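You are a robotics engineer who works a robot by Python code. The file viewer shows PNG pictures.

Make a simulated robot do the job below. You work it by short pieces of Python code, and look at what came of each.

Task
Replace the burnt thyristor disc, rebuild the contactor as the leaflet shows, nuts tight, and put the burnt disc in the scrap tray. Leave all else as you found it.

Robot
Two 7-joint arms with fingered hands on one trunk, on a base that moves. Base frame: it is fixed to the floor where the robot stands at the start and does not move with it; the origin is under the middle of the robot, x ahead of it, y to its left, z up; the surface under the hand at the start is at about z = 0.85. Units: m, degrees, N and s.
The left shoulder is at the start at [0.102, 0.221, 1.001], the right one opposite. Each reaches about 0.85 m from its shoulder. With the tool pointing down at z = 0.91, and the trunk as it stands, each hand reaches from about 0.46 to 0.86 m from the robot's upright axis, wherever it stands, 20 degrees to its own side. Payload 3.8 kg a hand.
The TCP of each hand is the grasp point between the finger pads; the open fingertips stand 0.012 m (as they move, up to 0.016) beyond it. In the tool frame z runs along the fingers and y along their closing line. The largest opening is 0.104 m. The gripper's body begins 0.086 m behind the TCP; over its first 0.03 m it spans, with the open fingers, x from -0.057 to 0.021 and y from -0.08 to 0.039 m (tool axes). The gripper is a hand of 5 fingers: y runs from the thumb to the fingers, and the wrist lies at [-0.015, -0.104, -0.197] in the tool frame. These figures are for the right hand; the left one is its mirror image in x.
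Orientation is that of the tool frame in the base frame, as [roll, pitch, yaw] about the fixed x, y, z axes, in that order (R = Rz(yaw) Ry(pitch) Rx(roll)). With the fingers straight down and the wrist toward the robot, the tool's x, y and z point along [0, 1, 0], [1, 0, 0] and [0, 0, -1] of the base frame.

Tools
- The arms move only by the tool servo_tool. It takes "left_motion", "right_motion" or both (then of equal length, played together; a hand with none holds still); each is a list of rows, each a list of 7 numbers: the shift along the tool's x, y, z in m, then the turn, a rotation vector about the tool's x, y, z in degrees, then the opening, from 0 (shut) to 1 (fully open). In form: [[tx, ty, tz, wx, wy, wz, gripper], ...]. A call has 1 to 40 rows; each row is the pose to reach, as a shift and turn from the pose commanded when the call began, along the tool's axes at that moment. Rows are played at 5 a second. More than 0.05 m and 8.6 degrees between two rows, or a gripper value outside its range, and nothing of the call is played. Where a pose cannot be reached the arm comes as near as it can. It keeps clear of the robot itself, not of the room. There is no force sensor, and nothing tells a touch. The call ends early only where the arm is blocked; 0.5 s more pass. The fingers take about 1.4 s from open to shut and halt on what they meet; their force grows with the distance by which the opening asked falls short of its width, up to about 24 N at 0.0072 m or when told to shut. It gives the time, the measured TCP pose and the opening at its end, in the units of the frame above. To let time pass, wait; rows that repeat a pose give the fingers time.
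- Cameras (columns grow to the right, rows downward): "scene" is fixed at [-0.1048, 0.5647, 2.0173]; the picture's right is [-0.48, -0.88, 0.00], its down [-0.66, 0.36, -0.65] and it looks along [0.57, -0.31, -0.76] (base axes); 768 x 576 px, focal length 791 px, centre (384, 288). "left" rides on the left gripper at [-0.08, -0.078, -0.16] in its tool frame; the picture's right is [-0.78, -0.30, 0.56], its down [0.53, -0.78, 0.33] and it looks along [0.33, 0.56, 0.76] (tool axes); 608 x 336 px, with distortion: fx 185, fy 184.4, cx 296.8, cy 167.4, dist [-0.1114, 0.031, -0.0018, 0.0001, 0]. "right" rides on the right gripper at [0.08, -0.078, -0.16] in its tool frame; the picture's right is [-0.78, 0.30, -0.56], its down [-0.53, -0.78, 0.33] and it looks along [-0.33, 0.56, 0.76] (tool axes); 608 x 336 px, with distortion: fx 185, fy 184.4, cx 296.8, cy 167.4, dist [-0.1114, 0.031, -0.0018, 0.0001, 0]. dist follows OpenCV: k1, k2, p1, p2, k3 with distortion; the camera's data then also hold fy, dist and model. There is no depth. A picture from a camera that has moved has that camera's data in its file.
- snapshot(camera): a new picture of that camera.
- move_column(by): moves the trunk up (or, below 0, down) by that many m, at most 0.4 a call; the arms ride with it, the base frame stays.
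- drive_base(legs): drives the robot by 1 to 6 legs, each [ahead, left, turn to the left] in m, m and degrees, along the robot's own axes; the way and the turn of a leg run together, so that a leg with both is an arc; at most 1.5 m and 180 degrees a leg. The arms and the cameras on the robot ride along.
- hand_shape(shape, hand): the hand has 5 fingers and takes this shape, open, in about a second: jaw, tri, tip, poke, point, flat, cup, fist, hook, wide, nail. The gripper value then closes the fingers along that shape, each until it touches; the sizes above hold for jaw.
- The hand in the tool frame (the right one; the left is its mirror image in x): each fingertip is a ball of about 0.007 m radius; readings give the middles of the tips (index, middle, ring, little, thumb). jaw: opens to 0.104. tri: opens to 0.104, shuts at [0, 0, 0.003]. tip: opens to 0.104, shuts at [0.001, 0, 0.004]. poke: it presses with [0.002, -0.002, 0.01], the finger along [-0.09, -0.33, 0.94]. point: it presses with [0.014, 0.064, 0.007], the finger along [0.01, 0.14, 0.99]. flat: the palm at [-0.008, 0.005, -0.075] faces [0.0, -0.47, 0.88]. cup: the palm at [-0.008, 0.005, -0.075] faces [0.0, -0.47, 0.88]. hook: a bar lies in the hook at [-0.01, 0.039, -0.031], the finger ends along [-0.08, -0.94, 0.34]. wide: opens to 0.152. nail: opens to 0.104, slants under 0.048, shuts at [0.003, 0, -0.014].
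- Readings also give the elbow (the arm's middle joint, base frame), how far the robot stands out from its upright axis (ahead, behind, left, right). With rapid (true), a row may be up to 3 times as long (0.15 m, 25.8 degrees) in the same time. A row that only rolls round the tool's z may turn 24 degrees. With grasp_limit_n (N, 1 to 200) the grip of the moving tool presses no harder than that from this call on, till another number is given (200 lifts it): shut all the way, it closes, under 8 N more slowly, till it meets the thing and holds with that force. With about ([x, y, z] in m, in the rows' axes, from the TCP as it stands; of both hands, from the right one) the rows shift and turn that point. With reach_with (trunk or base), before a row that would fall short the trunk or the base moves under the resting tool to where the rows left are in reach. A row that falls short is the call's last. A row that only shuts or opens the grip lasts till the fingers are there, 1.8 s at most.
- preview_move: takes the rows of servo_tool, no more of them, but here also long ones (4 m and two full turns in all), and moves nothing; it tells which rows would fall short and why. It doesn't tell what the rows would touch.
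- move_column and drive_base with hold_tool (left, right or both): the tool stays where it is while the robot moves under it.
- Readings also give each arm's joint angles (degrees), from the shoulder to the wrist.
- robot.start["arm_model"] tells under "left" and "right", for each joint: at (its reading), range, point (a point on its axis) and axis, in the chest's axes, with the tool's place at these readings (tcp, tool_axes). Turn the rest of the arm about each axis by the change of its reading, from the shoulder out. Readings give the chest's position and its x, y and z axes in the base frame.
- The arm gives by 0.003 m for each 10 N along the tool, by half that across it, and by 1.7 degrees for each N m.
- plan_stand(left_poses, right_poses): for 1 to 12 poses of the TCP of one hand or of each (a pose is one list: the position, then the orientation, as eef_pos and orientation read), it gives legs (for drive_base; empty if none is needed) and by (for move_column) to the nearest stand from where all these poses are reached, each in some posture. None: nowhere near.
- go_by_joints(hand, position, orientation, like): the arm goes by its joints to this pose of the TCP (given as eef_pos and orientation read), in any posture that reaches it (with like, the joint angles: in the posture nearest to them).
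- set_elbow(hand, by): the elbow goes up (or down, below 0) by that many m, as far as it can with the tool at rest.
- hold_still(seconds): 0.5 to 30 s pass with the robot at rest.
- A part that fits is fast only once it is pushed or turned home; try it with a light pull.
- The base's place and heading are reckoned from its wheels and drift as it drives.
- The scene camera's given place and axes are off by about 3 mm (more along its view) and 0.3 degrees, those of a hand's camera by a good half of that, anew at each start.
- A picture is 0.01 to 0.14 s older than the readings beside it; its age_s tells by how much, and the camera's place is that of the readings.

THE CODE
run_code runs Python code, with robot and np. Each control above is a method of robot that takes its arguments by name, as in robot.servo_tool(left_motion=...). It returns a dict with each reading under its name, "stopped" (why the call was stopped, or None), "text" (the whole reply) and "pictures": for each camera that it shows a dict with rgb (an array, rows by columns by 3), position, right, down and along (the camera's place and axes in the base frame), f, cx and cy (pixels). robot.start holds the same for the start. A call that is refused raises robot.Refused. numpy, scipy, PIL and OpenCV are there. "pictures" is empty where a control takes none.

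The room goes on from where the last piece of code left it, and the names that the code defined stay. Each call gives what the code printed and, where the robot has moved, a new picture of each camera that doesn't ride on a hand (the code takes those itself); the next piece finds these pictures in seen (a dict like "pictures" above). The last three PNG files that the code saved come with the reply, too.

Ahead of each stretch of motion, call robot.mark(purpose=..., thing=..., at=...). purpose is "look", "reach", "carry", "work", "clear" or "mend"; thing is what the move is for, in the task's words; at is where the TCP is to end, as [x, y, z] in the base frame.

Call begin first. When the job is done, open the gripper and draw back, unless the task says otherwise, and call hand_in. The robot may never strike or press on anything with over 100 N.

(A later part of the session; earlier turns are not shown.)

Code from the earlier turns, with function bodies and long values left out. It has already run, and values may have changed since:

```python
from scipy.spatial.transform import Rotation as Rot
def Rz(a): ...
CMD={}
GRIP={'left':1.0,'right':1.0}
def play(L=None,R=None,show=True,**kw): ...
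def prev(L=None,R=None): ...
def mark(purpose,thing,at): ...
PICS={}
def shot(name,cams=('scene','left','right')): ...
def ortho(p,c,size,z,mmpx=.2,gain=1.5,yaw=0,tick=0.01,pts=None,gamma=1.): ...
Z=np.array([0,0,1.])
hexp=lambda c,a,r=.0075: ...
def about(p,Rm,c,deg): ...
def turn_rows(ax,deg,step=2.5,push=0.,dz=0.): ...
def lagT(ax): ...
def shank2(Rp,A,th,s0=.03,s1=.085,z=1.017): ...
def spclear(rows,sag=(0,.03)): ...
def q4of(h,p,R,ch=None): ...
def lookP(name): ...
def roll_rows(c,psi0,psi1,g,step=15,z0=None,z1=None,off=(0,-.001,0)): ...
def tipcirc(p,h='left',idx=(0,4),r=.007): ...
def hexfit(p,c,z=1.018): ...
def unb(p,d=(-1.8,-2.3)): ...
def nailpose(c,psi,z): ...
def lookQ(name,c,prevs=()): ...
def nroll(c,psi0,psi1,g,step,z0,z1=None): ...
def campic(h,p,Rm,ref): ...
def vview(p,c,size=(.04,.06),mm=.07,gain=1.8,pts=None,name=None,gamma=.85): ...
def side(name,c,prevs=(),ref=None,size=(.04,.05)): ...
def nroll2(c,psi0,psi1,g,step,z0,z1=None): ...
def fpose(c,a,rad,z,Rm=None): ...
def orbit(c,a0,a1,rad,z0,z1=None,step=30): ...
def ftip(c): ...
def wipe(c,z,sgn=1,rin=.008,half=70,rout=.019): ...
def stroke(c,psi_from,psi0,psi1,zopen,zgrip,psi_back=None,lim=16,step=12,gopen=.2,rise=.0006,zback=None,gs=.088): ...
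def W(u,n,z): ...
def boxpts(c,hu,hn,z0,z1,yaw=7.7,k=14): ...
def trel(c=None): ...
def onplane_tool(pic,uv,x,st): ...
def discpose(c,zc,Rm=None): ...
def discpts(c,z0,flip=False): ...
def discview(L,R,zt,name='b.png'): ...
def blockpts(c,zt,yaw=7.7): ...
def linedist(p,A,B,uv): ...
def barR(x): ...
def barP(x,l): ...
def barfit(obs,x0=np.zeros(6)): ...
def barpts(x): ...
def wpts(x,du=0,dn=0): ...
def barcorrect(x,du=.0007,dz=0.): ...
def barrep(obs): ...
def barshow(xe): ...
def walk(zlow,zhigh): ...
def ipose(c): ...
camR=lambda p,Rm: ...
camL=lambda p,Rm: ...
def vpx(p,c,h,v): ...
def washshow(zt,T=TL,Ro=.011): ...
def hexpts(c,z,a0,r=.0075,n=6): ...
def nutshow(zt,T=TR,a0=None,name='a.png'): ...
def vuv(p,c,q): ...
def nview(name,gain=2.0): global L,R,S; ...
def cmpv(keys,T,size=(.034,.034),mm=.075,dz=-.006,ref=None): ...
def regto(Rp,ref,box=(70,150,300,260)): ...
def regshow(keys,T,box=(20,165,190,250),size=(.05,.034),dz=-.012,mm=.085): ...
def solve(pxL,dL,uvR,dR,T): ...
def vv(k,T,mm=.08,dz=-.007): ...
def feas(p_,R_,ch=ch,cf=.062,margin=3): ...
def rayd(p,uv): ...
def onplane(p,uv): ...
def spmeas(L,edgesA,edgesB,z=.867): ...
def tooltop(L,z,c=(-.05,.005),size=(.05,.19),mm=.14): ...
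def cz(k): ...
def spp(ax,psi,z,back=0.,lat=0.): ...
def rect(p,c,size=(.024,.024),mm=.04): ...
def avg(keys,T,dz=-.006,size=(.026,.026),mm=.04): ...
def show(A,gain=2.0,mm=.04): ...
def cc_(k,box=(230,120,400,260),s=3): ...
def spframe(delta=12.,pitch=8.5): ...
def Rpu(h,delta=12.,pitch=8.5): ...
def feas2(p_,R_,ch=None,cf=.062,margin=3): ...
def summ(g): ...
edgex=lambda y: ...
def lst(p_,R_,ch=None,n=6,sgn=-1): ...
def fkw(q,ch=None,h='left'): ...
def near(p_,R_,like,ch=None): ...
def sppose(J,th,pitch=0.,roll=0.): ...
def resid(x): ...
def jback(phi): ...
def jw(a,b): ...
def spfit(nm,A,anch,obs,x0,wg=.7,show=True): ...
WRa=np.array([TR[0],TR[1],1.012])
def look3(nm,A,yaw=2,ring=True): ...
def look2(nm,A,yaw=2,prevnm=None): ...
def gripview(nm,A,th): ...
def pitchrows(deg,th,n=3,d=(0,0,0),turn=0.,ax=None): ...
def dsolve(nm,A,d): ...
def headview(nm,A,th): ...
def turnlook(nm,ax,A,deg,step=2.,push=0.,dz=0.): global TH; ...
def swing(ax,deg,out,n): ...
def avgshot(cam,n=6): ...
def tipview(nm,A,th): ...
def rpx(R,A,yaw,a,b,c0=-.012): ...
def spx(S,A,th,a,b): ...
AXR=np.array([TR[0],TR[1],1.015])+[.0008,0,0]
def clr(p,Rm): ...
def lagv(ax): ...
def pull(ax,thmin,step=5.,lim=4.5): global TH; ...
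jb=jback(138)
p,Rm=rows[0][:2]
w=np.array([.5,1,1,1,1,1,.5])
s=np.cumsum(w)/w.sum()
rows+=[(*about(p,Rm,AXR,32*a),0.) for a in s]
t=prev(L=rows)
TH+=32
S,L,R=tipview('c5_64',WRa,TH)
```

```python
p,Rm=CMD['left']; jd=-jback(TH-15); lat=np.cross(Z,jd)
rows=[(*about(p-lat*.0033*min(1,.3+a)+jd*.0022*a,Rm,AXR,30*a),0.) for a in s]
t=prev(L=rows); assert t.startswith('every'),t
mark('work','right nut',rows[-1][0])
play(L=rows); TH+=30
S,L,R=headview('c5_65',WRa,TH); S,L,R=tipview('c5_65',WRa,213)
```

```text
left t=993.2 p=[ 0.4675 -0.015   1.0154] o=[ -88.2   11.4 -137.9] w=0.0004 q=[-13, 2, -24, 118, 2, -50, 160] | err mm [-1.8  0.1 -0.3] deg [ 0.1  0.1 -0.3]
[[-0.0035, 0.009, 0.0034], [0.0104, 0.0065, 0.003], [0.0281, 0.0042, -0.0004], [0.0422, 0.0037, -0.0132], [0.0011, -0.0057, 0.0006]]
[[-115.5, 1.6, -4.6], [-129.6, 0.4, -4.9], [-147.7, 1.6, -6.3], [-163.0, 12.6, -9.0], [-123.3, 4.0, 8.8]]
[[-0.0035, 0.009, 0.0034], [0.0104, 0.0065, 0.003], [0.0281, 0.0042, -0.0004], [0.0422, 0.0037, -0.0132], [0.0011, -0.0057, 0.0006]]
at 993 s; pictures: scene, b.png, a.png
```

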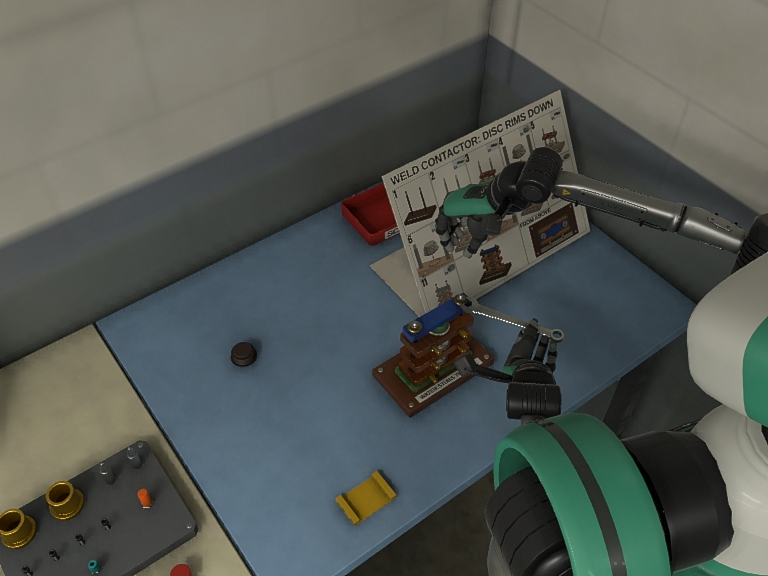

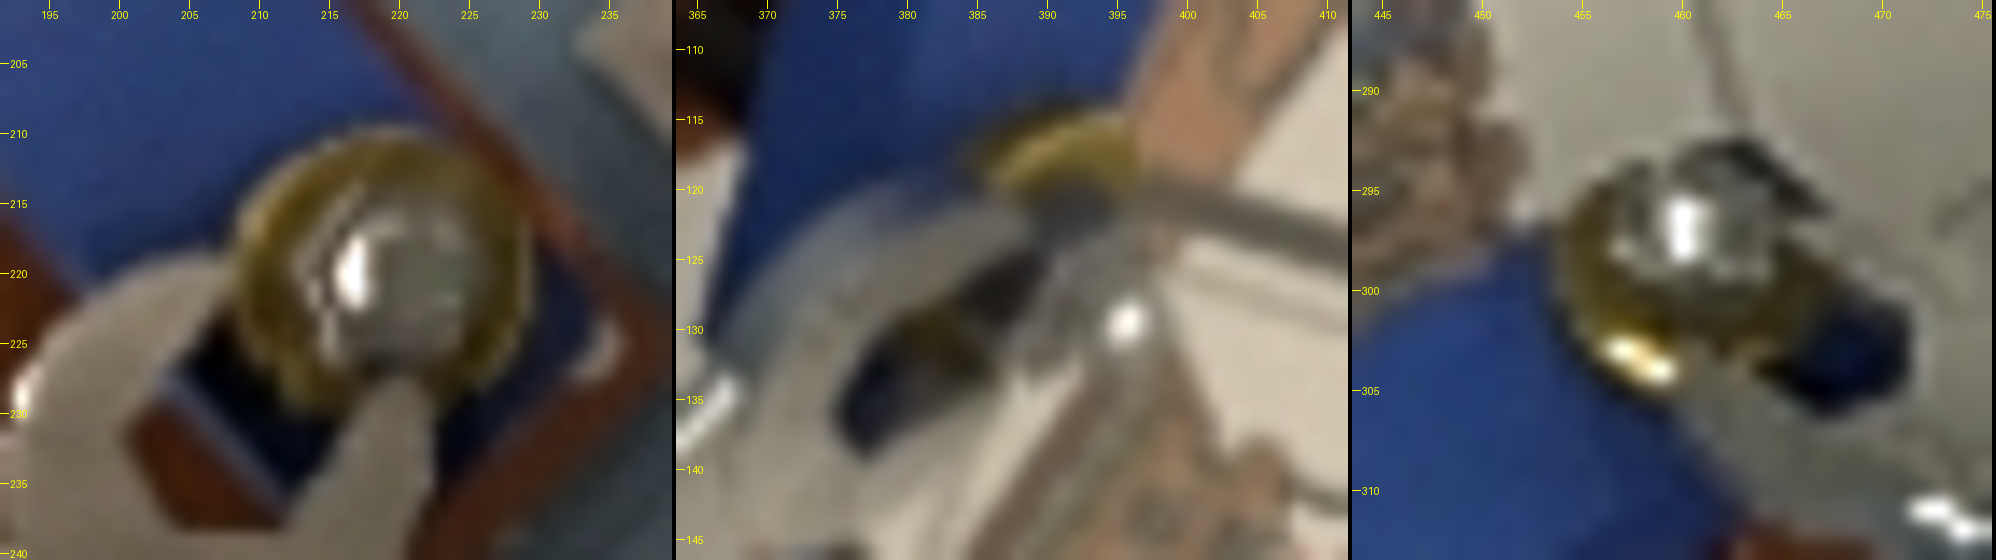

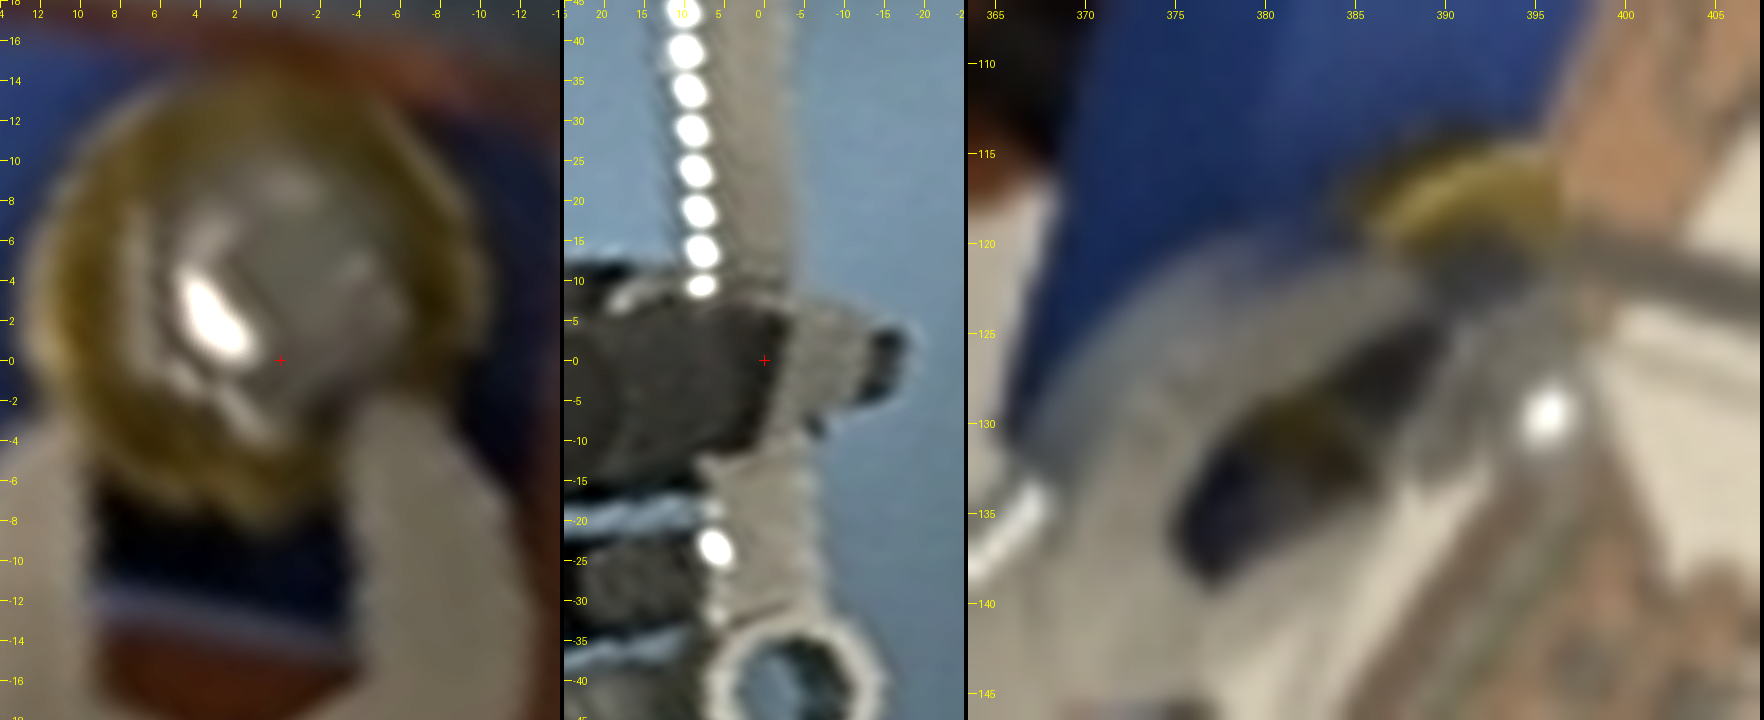

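```python
p,Rm=CMD['left']; jd=-jback(198); lat=np.cross(Z,jd)
rows=[(p+jd*a-lat*b,Rm,0.) for a,b in ((-.0008,.0005),(-.0008,.0018),(-.0004,.003))]
t=prev(L=rows); assert t.startswith('every'),t
play(L=rows)
S,L,R=tipview('c5_66',WRa,213)
```

```text
left t=994.1 p=[ 0.4689 -0.0164  1.0152] o=[ -88.2   11.5 -137.8] w=0.0004 q=[-13, 1, -24, 118, 1, -50, 160] | err mm [-0.9  1.7 -0.5] deg [ 0.2  0.1 -0.2]
[[-0.0041, 0.0081, 0.0035], [0.0104, 0.0065, 0.003], [0.0281, 0.0042, -0.0004], [0.0422, 0.0037, -0.0132], [0.0011, -0.0057, 0.0006]]
at 994 s; pictures: scene, a.png
```

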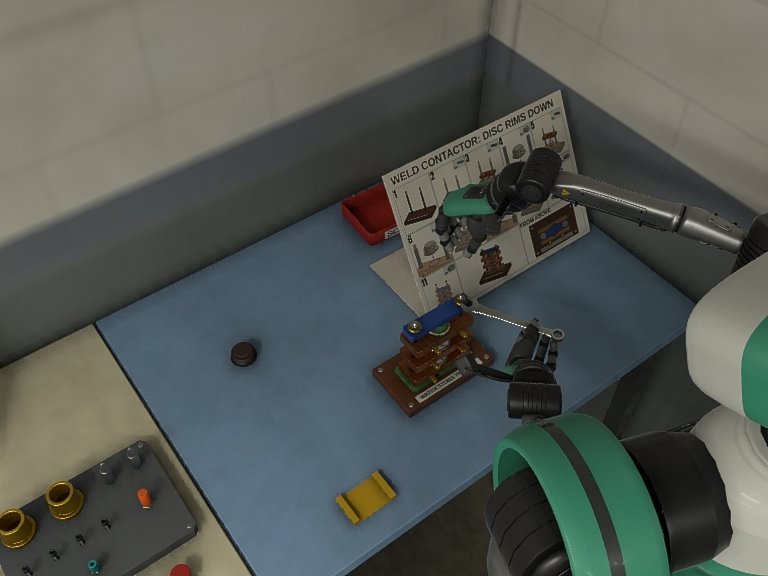

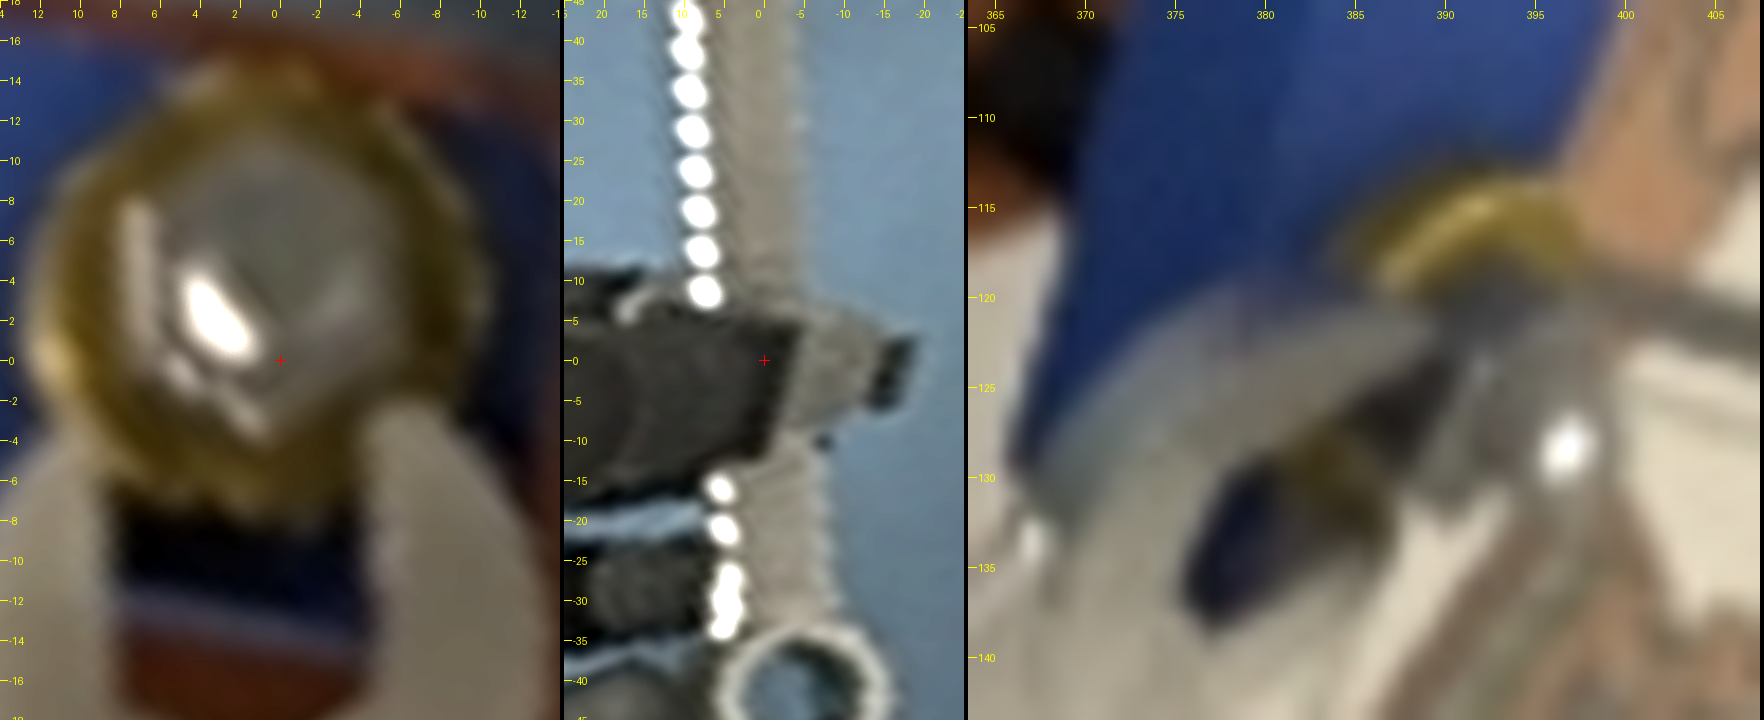

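```python
p,Rm=CMD['left']
rows=[(p+jd*.0003*k,Rz(-.38*k)@Rm,0.) for k in (1,2,3)]
t=prev(L=rows); assert t.startswith('every'),t
play(L=rows)
S,L,R=tipview('c5_67',WRa,213)
```

```text
left t=994.9 p=[ 0.4678 -0.0174  1.0167] o=[ -88.2   11.6 -138.5] w=0.0004 q=[-12, 2, -24, 118, 3, -50, 159] | err mm [-2.9  0.4  1. ] deg [ 0.2 -0.   0.2]
[[-0.0041, 0.0081, 0.0035], [0.0104, 0.0065, 0.003], [0.0281, 0.0042, -0.0004], [0.0422, 0.0037, -0.0132], [0.0011, -0.0057, 0.0006]]
at 995 s; pictures: scene, a.png
```

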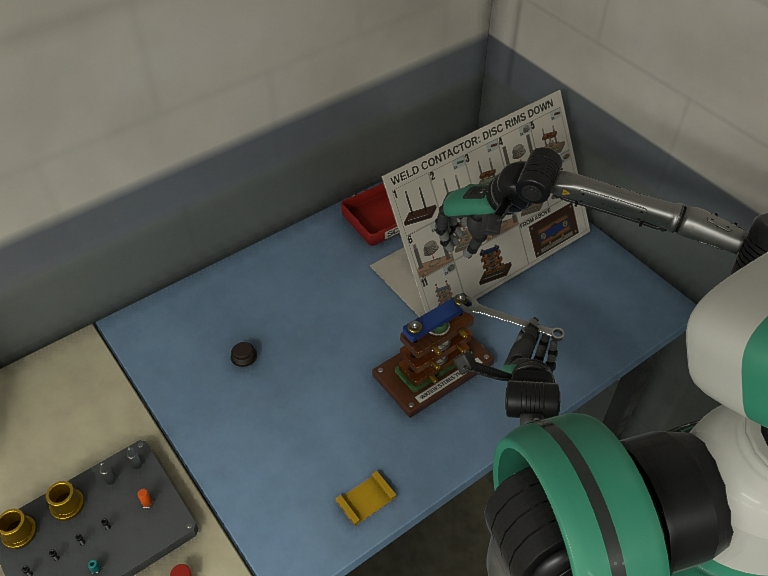

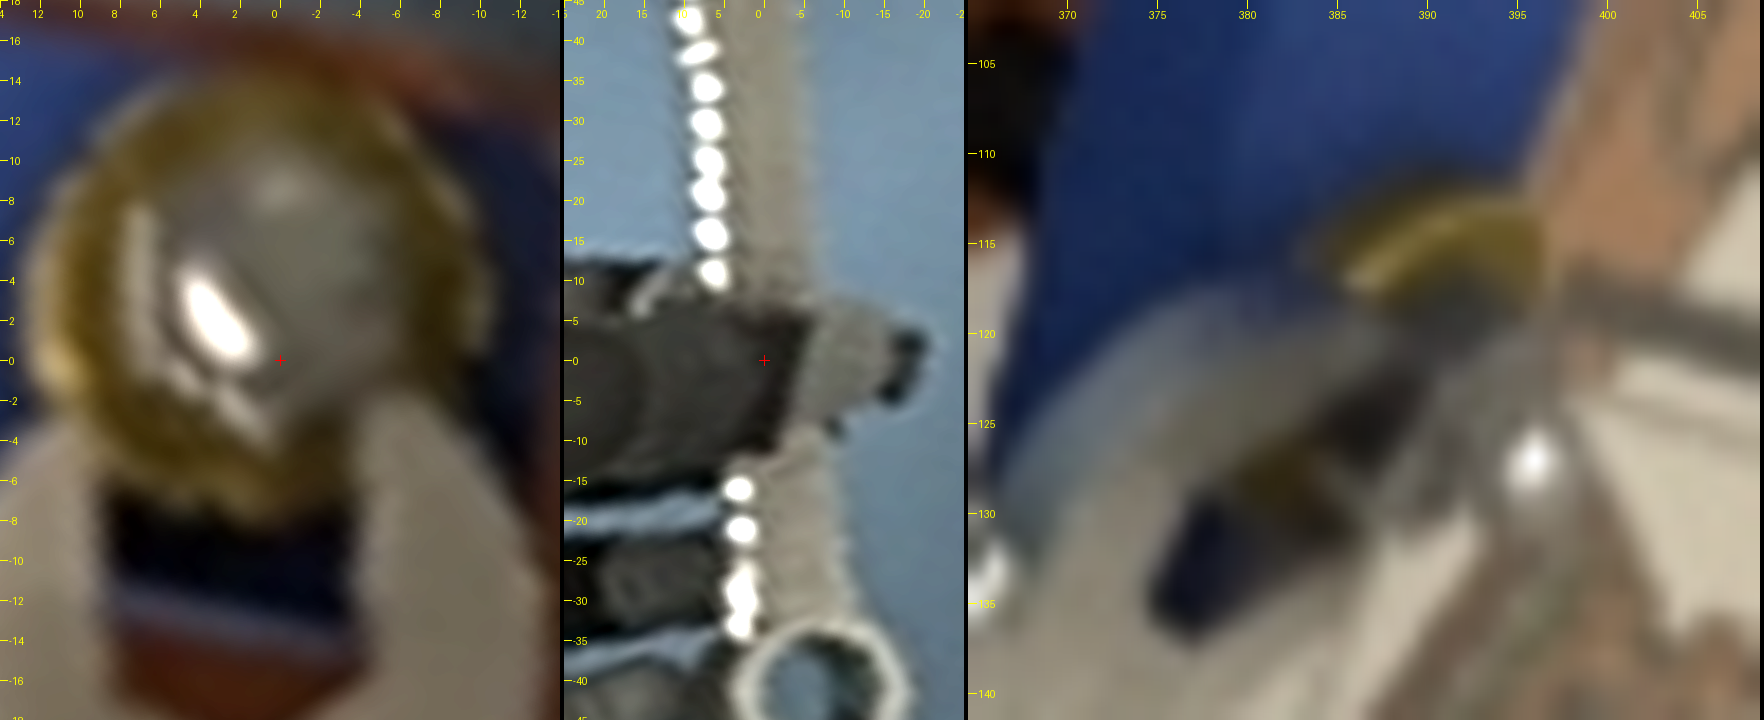

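```python
import inspect
shot('c6_0')
tipview('c6_0',WRa,213)
print(TH, CMD['left'], GRIP)
```

```text
[[-0.0041, 0.0081, 0.0035], [0.0104, 0.0065, 0.003], [0.0281, 0.0042, -0.0004], [0.0422, 0.0037, -0.0132], [0.0011, -0.0057, 0.0006]]
215.0 (array([ 0.4707, -0.0178,  1.0157]), array([[-0.7364,  0.1713,  0.6545],
       [-0.6469,  0.1049, -0.7553],
       [-0.1981, -0.9796,  0.0336]])) {'left': 0.0, 'right': 0.15}
at 995 s; pictures: a.png
```

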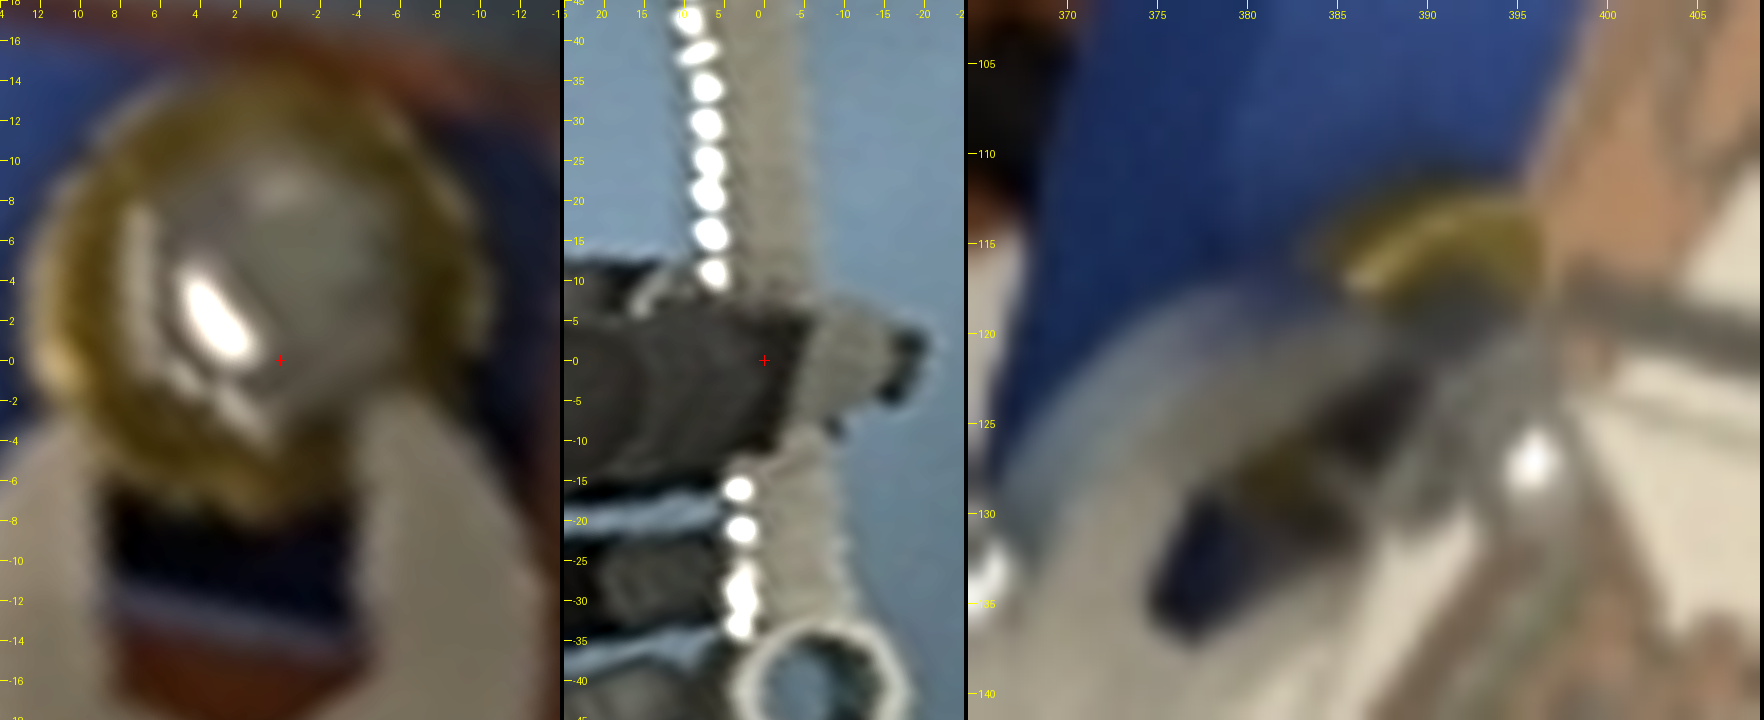

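```python
def shiftrows(back=0.,right=0.,up=0.,yaw=0.,phi=198.,n=2,pitch=0.):
    """small move of the left hand: back along jaw, right, up; yaw about the TCP (deg, + = head left)"""
    p,Rm=CMD['left']; d=back*jback(phi)+right*jback(phi+90)+np.array([0,0,up]); o=[]
    lat=Rz(phi+15-180)@[0,1,0]
    for k in range(1,n+1):
        Q=Rot.from_rotvec(lat*np.radians(pitch*k/n)).as_matrix()
        o.append((p+d*k/n,Rz(yaw*k/n)@Q@Rm,0.))
    return o
print(jback(198+90))
rows=shiftrows(back=.0016,right=.0004); t=prev(L=rows); assert t.startswith('every'),t
mark('work','right nut',rows[-1][0]); play(L=rows)
tipview('c6_1',WRa,213);
```

```text
[ 0.309  -0.9511  0.    ]
left t=995.6 p=[ 0.4685 -0.0178  1.0154] o=[ -88.2   11.6 -138.7] w=0.0004 q=[-12, 2, -24, 118, 2, -50, 159] | err mm [-0.8  0.9 -0.3] deg [ 0.2 -0.   0. ]
[[-0.0041, 0.0081, 0.0035], [0.0104, 0.0065, 0.003], [0.0281, 0.0042, -0.0004], [0.0422, 0.0037, -0.0132], [0.0011, -0.0057, 0.0006]]
at 996 s; pictures: scene, a.png
```

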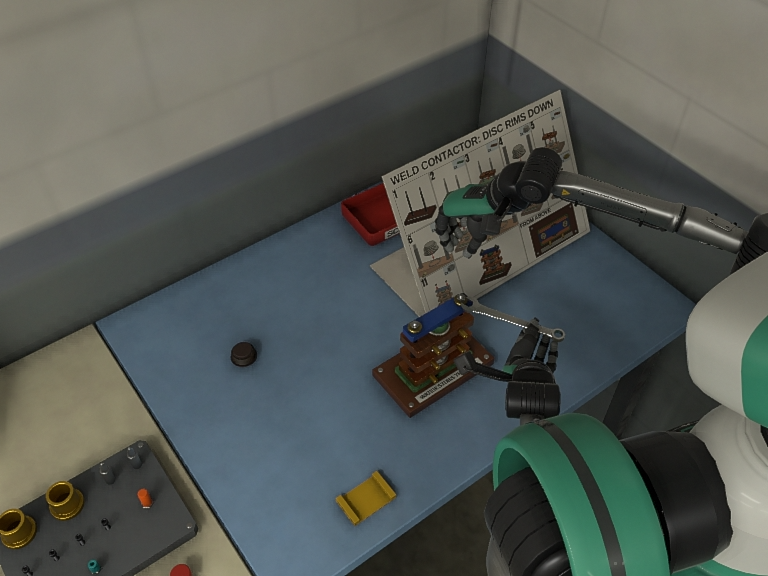

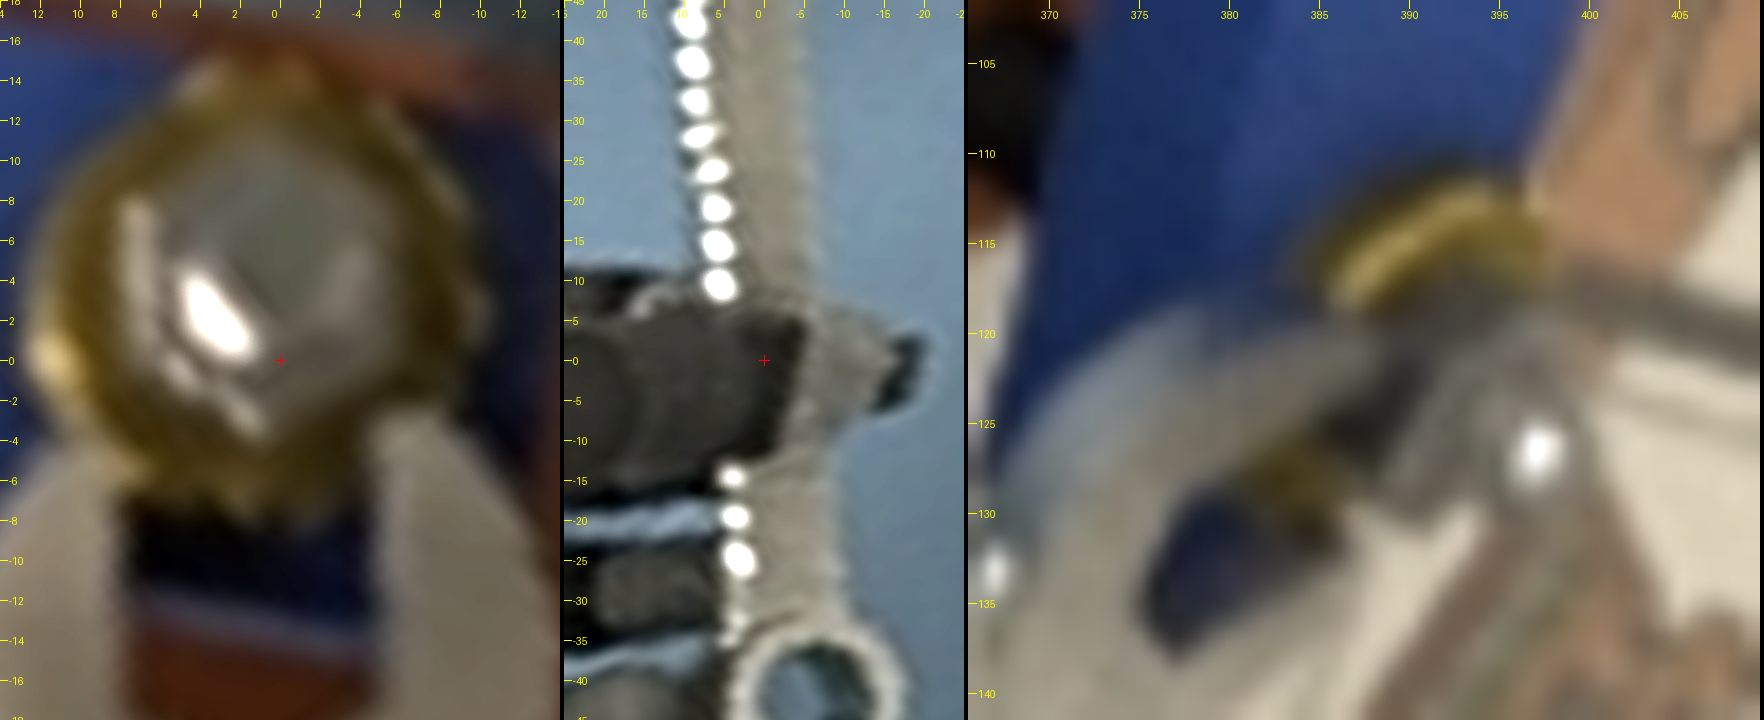

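```python
rows=shiftrows(back=0.,right=.0007,yaw=-.25); t=prev(L=rows); assert t.startswith('every'),t
mark('work','right nut',rows[-1][0]); play(L=rows)
tipview('c6_2',WRa,213);
```

```text
left t=996.1 p=[ 0.468  -0.0196  1.0154] o=[ -88.2   11.4 -139. ] w=0.0004 q=[-12, 2, -24, 118, 3, -50, 158] | err mm [-1.5 -0.3 -0.3] deg [ 0.1  0.1 -0. ]
[[-0.0039, 0.0092, 0.0049], [0.0104, 0.0065, 0.003], [0.0281, 0.0042, -0.0004], [0.0422, 0.0037, -0.0132], [0.0011, -0.0057, 0.0006]]
at 996 s; pictures: scene, a.png
```

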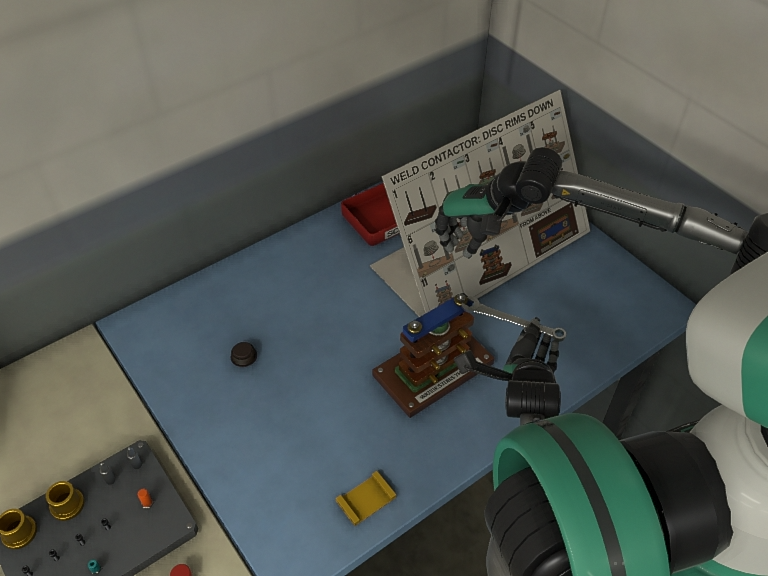

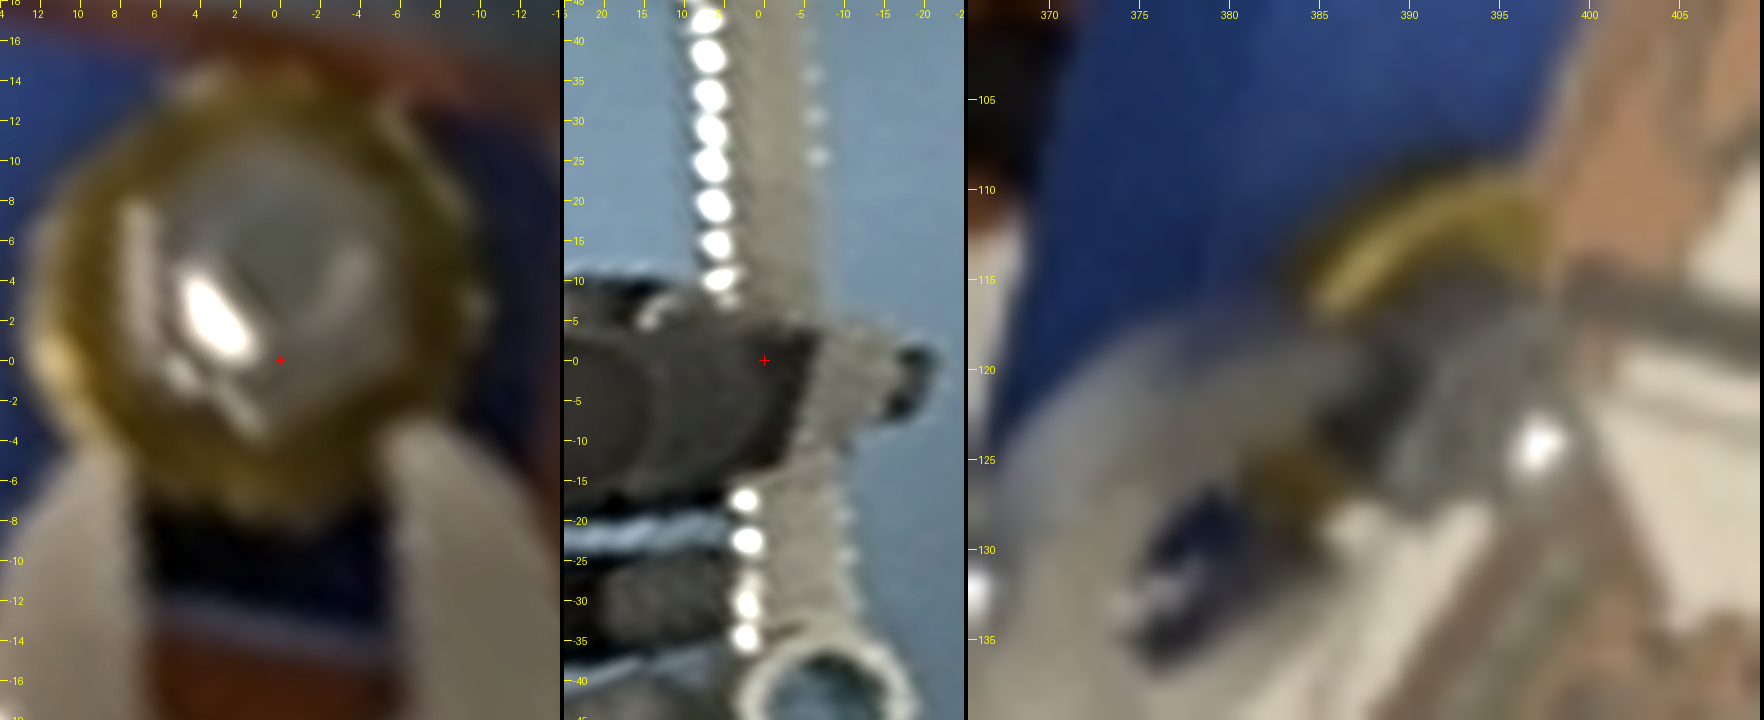

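```python
print(((PICS['c6_2','r']['position']-WRa)@Rz(18)*1e3).round(1))
rows=shiftrows(back=-.001,right=.0005,n=1); CMDs=CMD['left']
CMD['left']=rows[-1][:2]; rows+=shiftrows(back=-.0028,right=.0001,n=2); CMD['left']=CMDs
t=prev(L=rows); assert t.startswith('every'),t
mark('work','right nut',rows[-1][0]); play(L=rows)
tipview('c6_3',WRa,213);
```

```text
[-44.4  23.  218.4]
left t=997.1 p=[ 0.4698 -0.0191  1.0152] o=[ -88.3   11.6 -139.1] w=0.0003 q=[-12, 2, -24, 118, 4, -50, 158] | err mm [-3.5 -0.4 -0.5] deg [ 0.3  0.  -0.1]
[[-0.0041, 0.0077, 0.003], [0.0104, 0.0065, 0.003], [0.0281, 0.0042, -0.0004], [0.0422, 0.0037, -0.0132], [0.0011, -0.0057, 0.0006]]
at 997 s; pictures: scene, a.png
```

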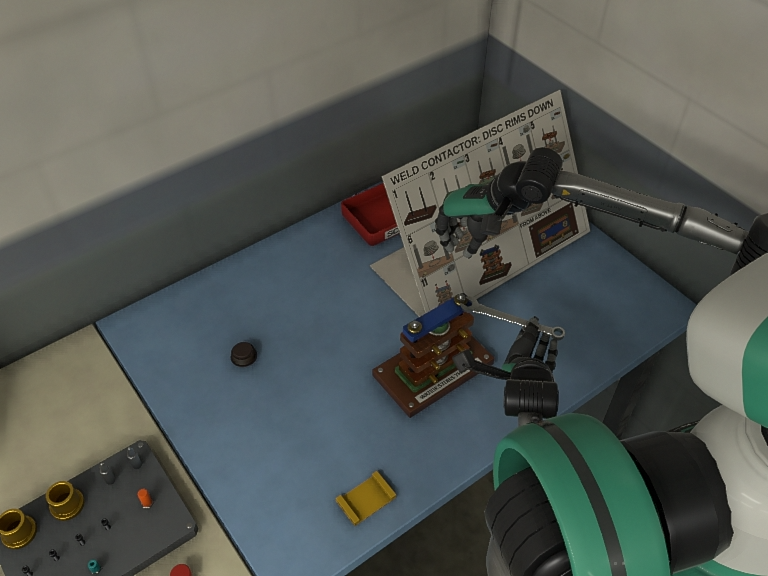

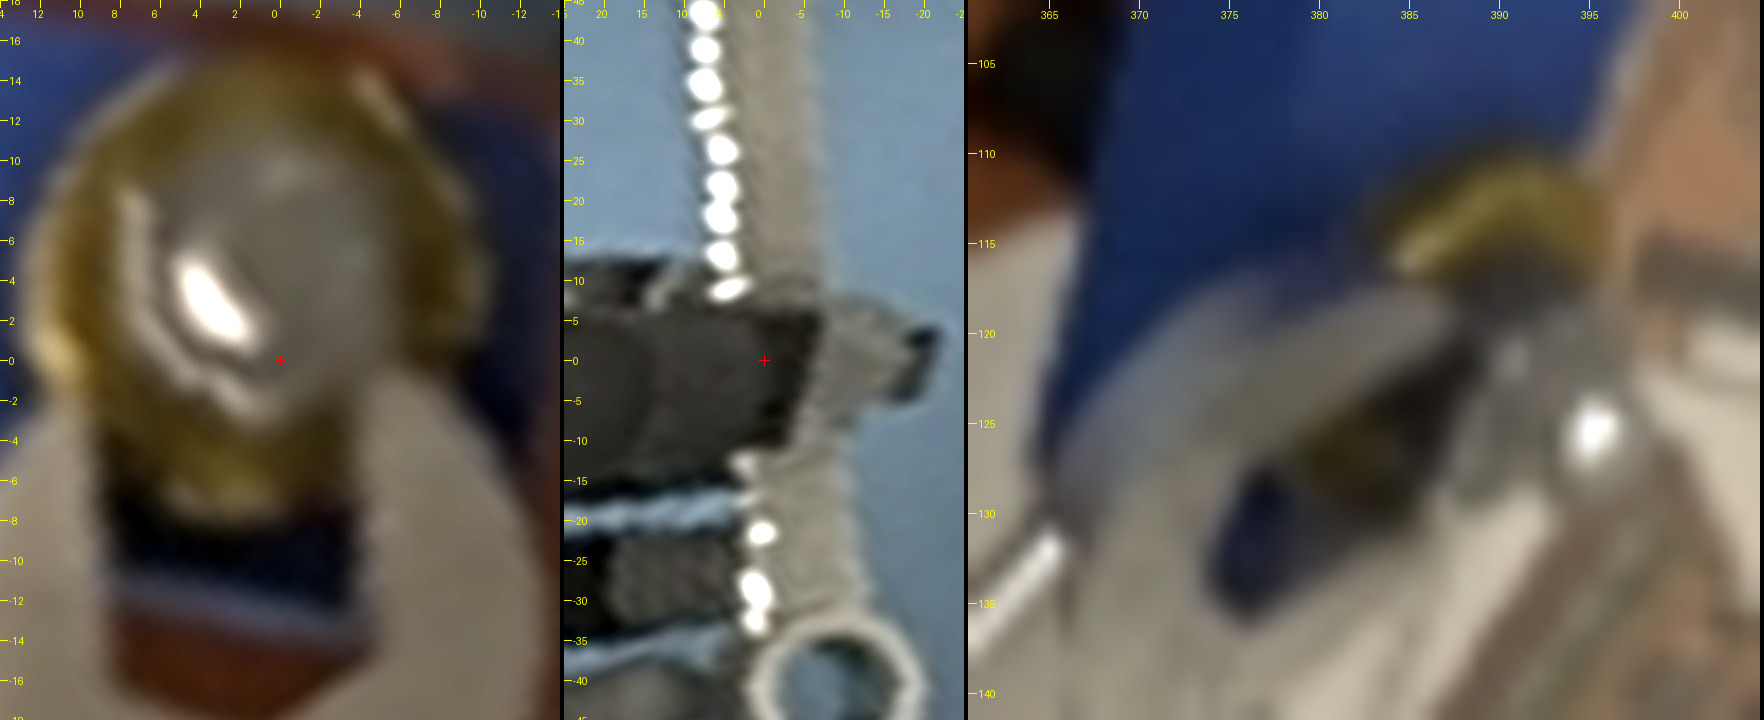

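```python
rows=shiftrows(back=.0016,right=.0012,yaw=-.7); t=prev(L=rows); assert t.startswith('every'),t
mark('work','right nut',rows[-1][0]); play(L=rows)
tipview('c6_4',WRa,213);
```

```text
left t=997.7 p=[ 0.4704 -0.0187  1.015 ] o=[ -88.3   11.5 -139.4] w=0.0004 q=[-12, 2, -24, 118, 4, -50, 158] | err mm [-1.7  1.7 -0.7] deg [0.2 0.1 0.3]
[[-0.0041, 0.0077, 0.003], [0.0104, 0.0065, 0.003], [0.0281, 0.0042, -0.0004], [0.0422, 0.0037, -0.0132], [0.0011, -0.0057, 0.0006]]
at 998 s; pictures: scene, a.png
```

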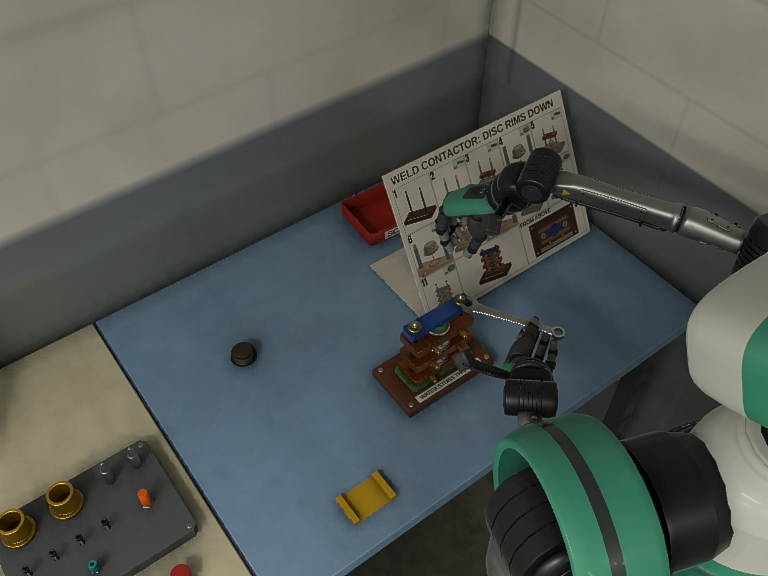

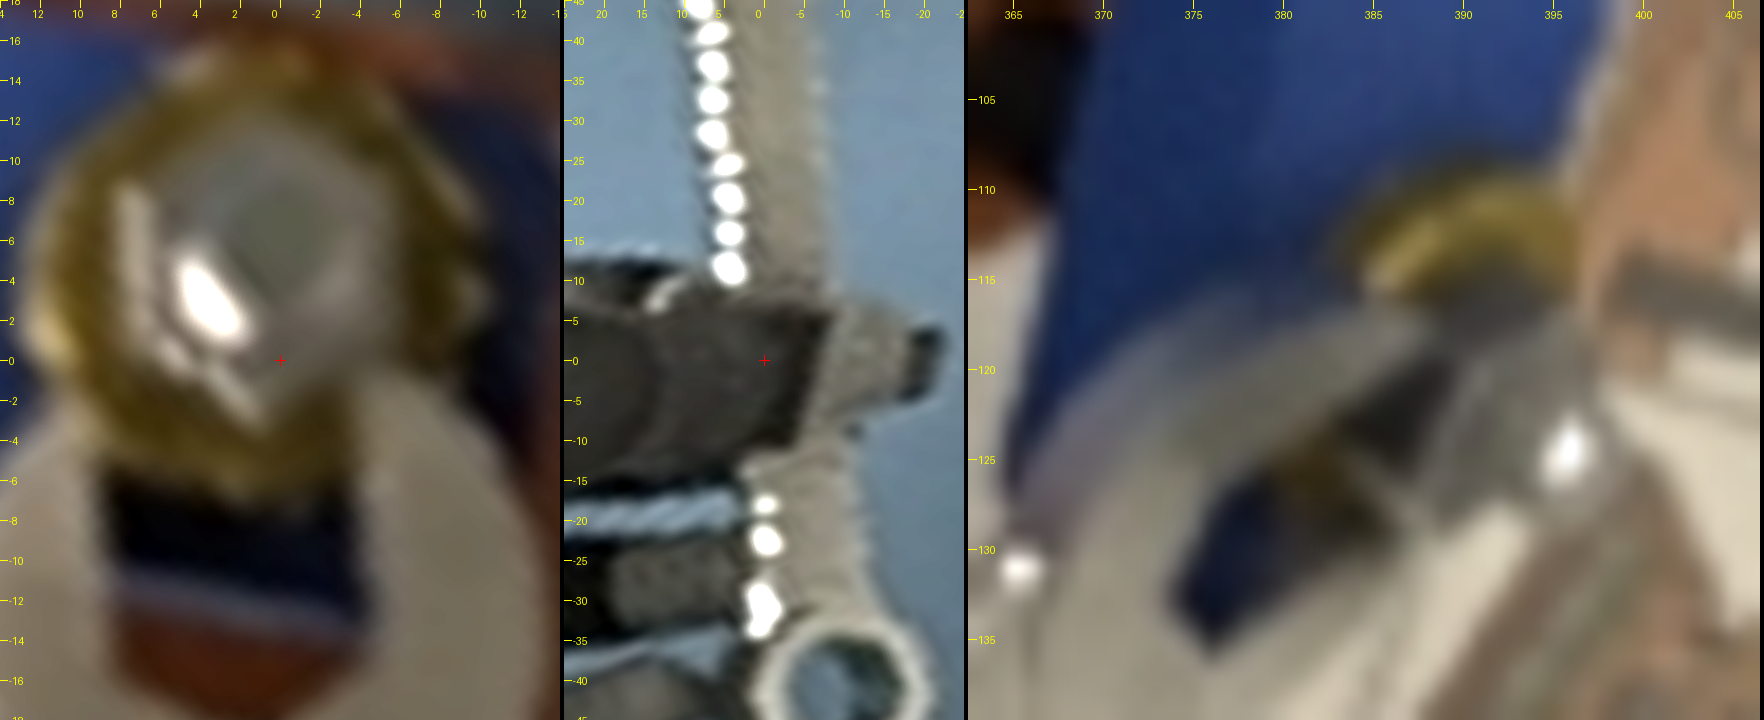

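```python
rows=shiftrows(back=.0010,right=.0004); t=prev(L=rows); assert t.startswith('every'),t
mark('work','right nut',rows[-1][0]); play(L=rows)
tipview('c6_5',WRa,213);
```

```text
left t=998.4 p=[ 0.4693 -0.0219  1.0146] o=[ -88.3   11.4 -139.8] w=0.0004 q=[-12, 2, -24, 117, 4, -50, 158] | err mm [-2.  -0.8 -1.1] deg [ 0.2  0.2 -0.1]
[[-0.0041, 0.0077, 0.003], [0.0104, 0.0065, 0.003], [0.0281, 0.0042, -0.0004], [0.0422, 0.0037, -0.0132], [0.0011, -0.0057, 0.0006]]
at 998 s; pictures: scene, a.png
```

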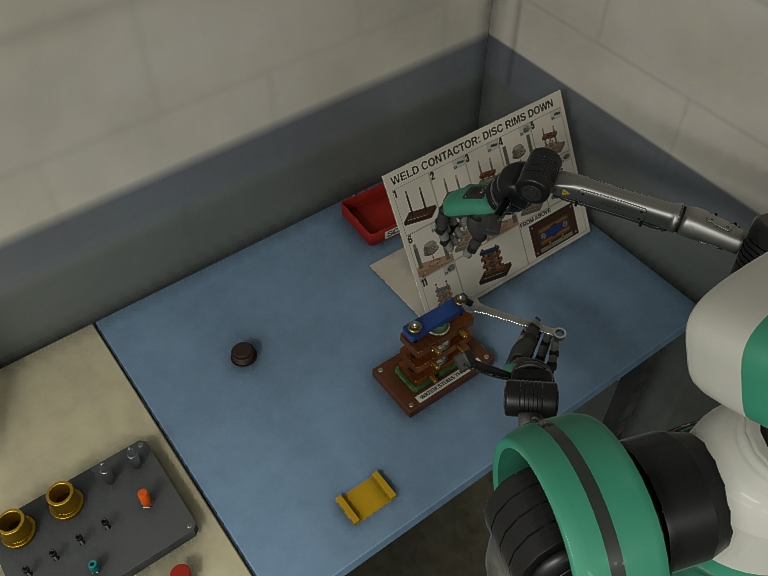

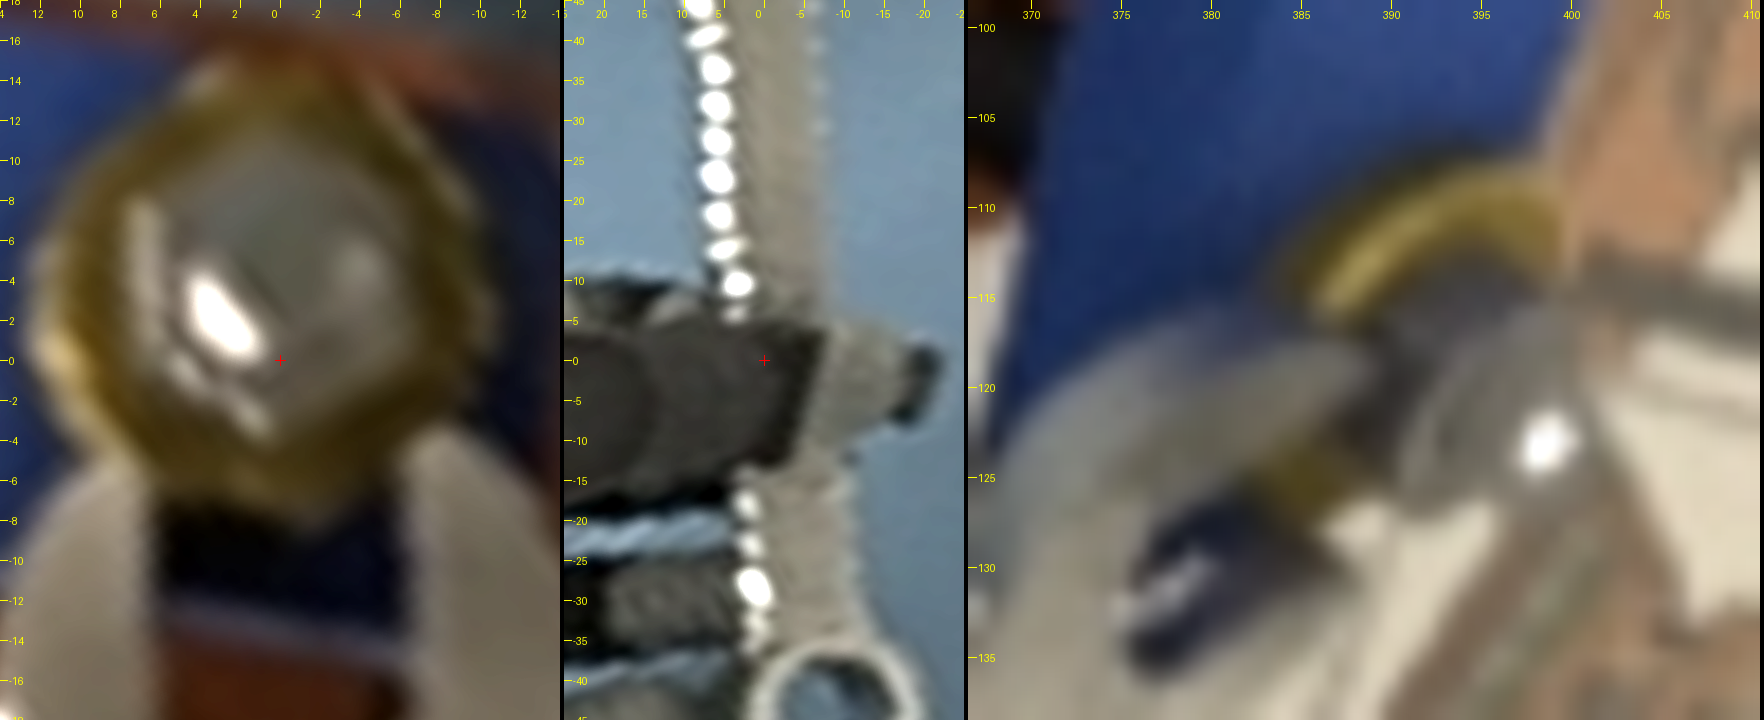

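```python
rows=shiftrows(back=-.0035,right=.0012,yaw=-.5,n=3); t=prev(L=rows); assert t.startswith('every'),t
mark('work','right nut',rows[-1][0]); play(L=rows)
tipview('c6_6',WRa,213);
```

```text
left t=999.2 p=[ 0.4725 -0.0218  1.0153] o=[ -88.3   11.6 -140.4] w=0.0004 q=[-11, 3, -24, 117, 5, -51, 157] | err mm [-2.5 -0.7 -0.4] deg [ 0.3  0.  -0.2]
[[-0.0041, 0.0077, 0.003], [0.0104, 0.0065, 0.003], [0.0281, 0.0042, -0.0004], [0.0422, 0.0037, -0.0132], [0.0011, -0.0057, 0.0006]]
at 999 s; pictures: scene, a.png
```

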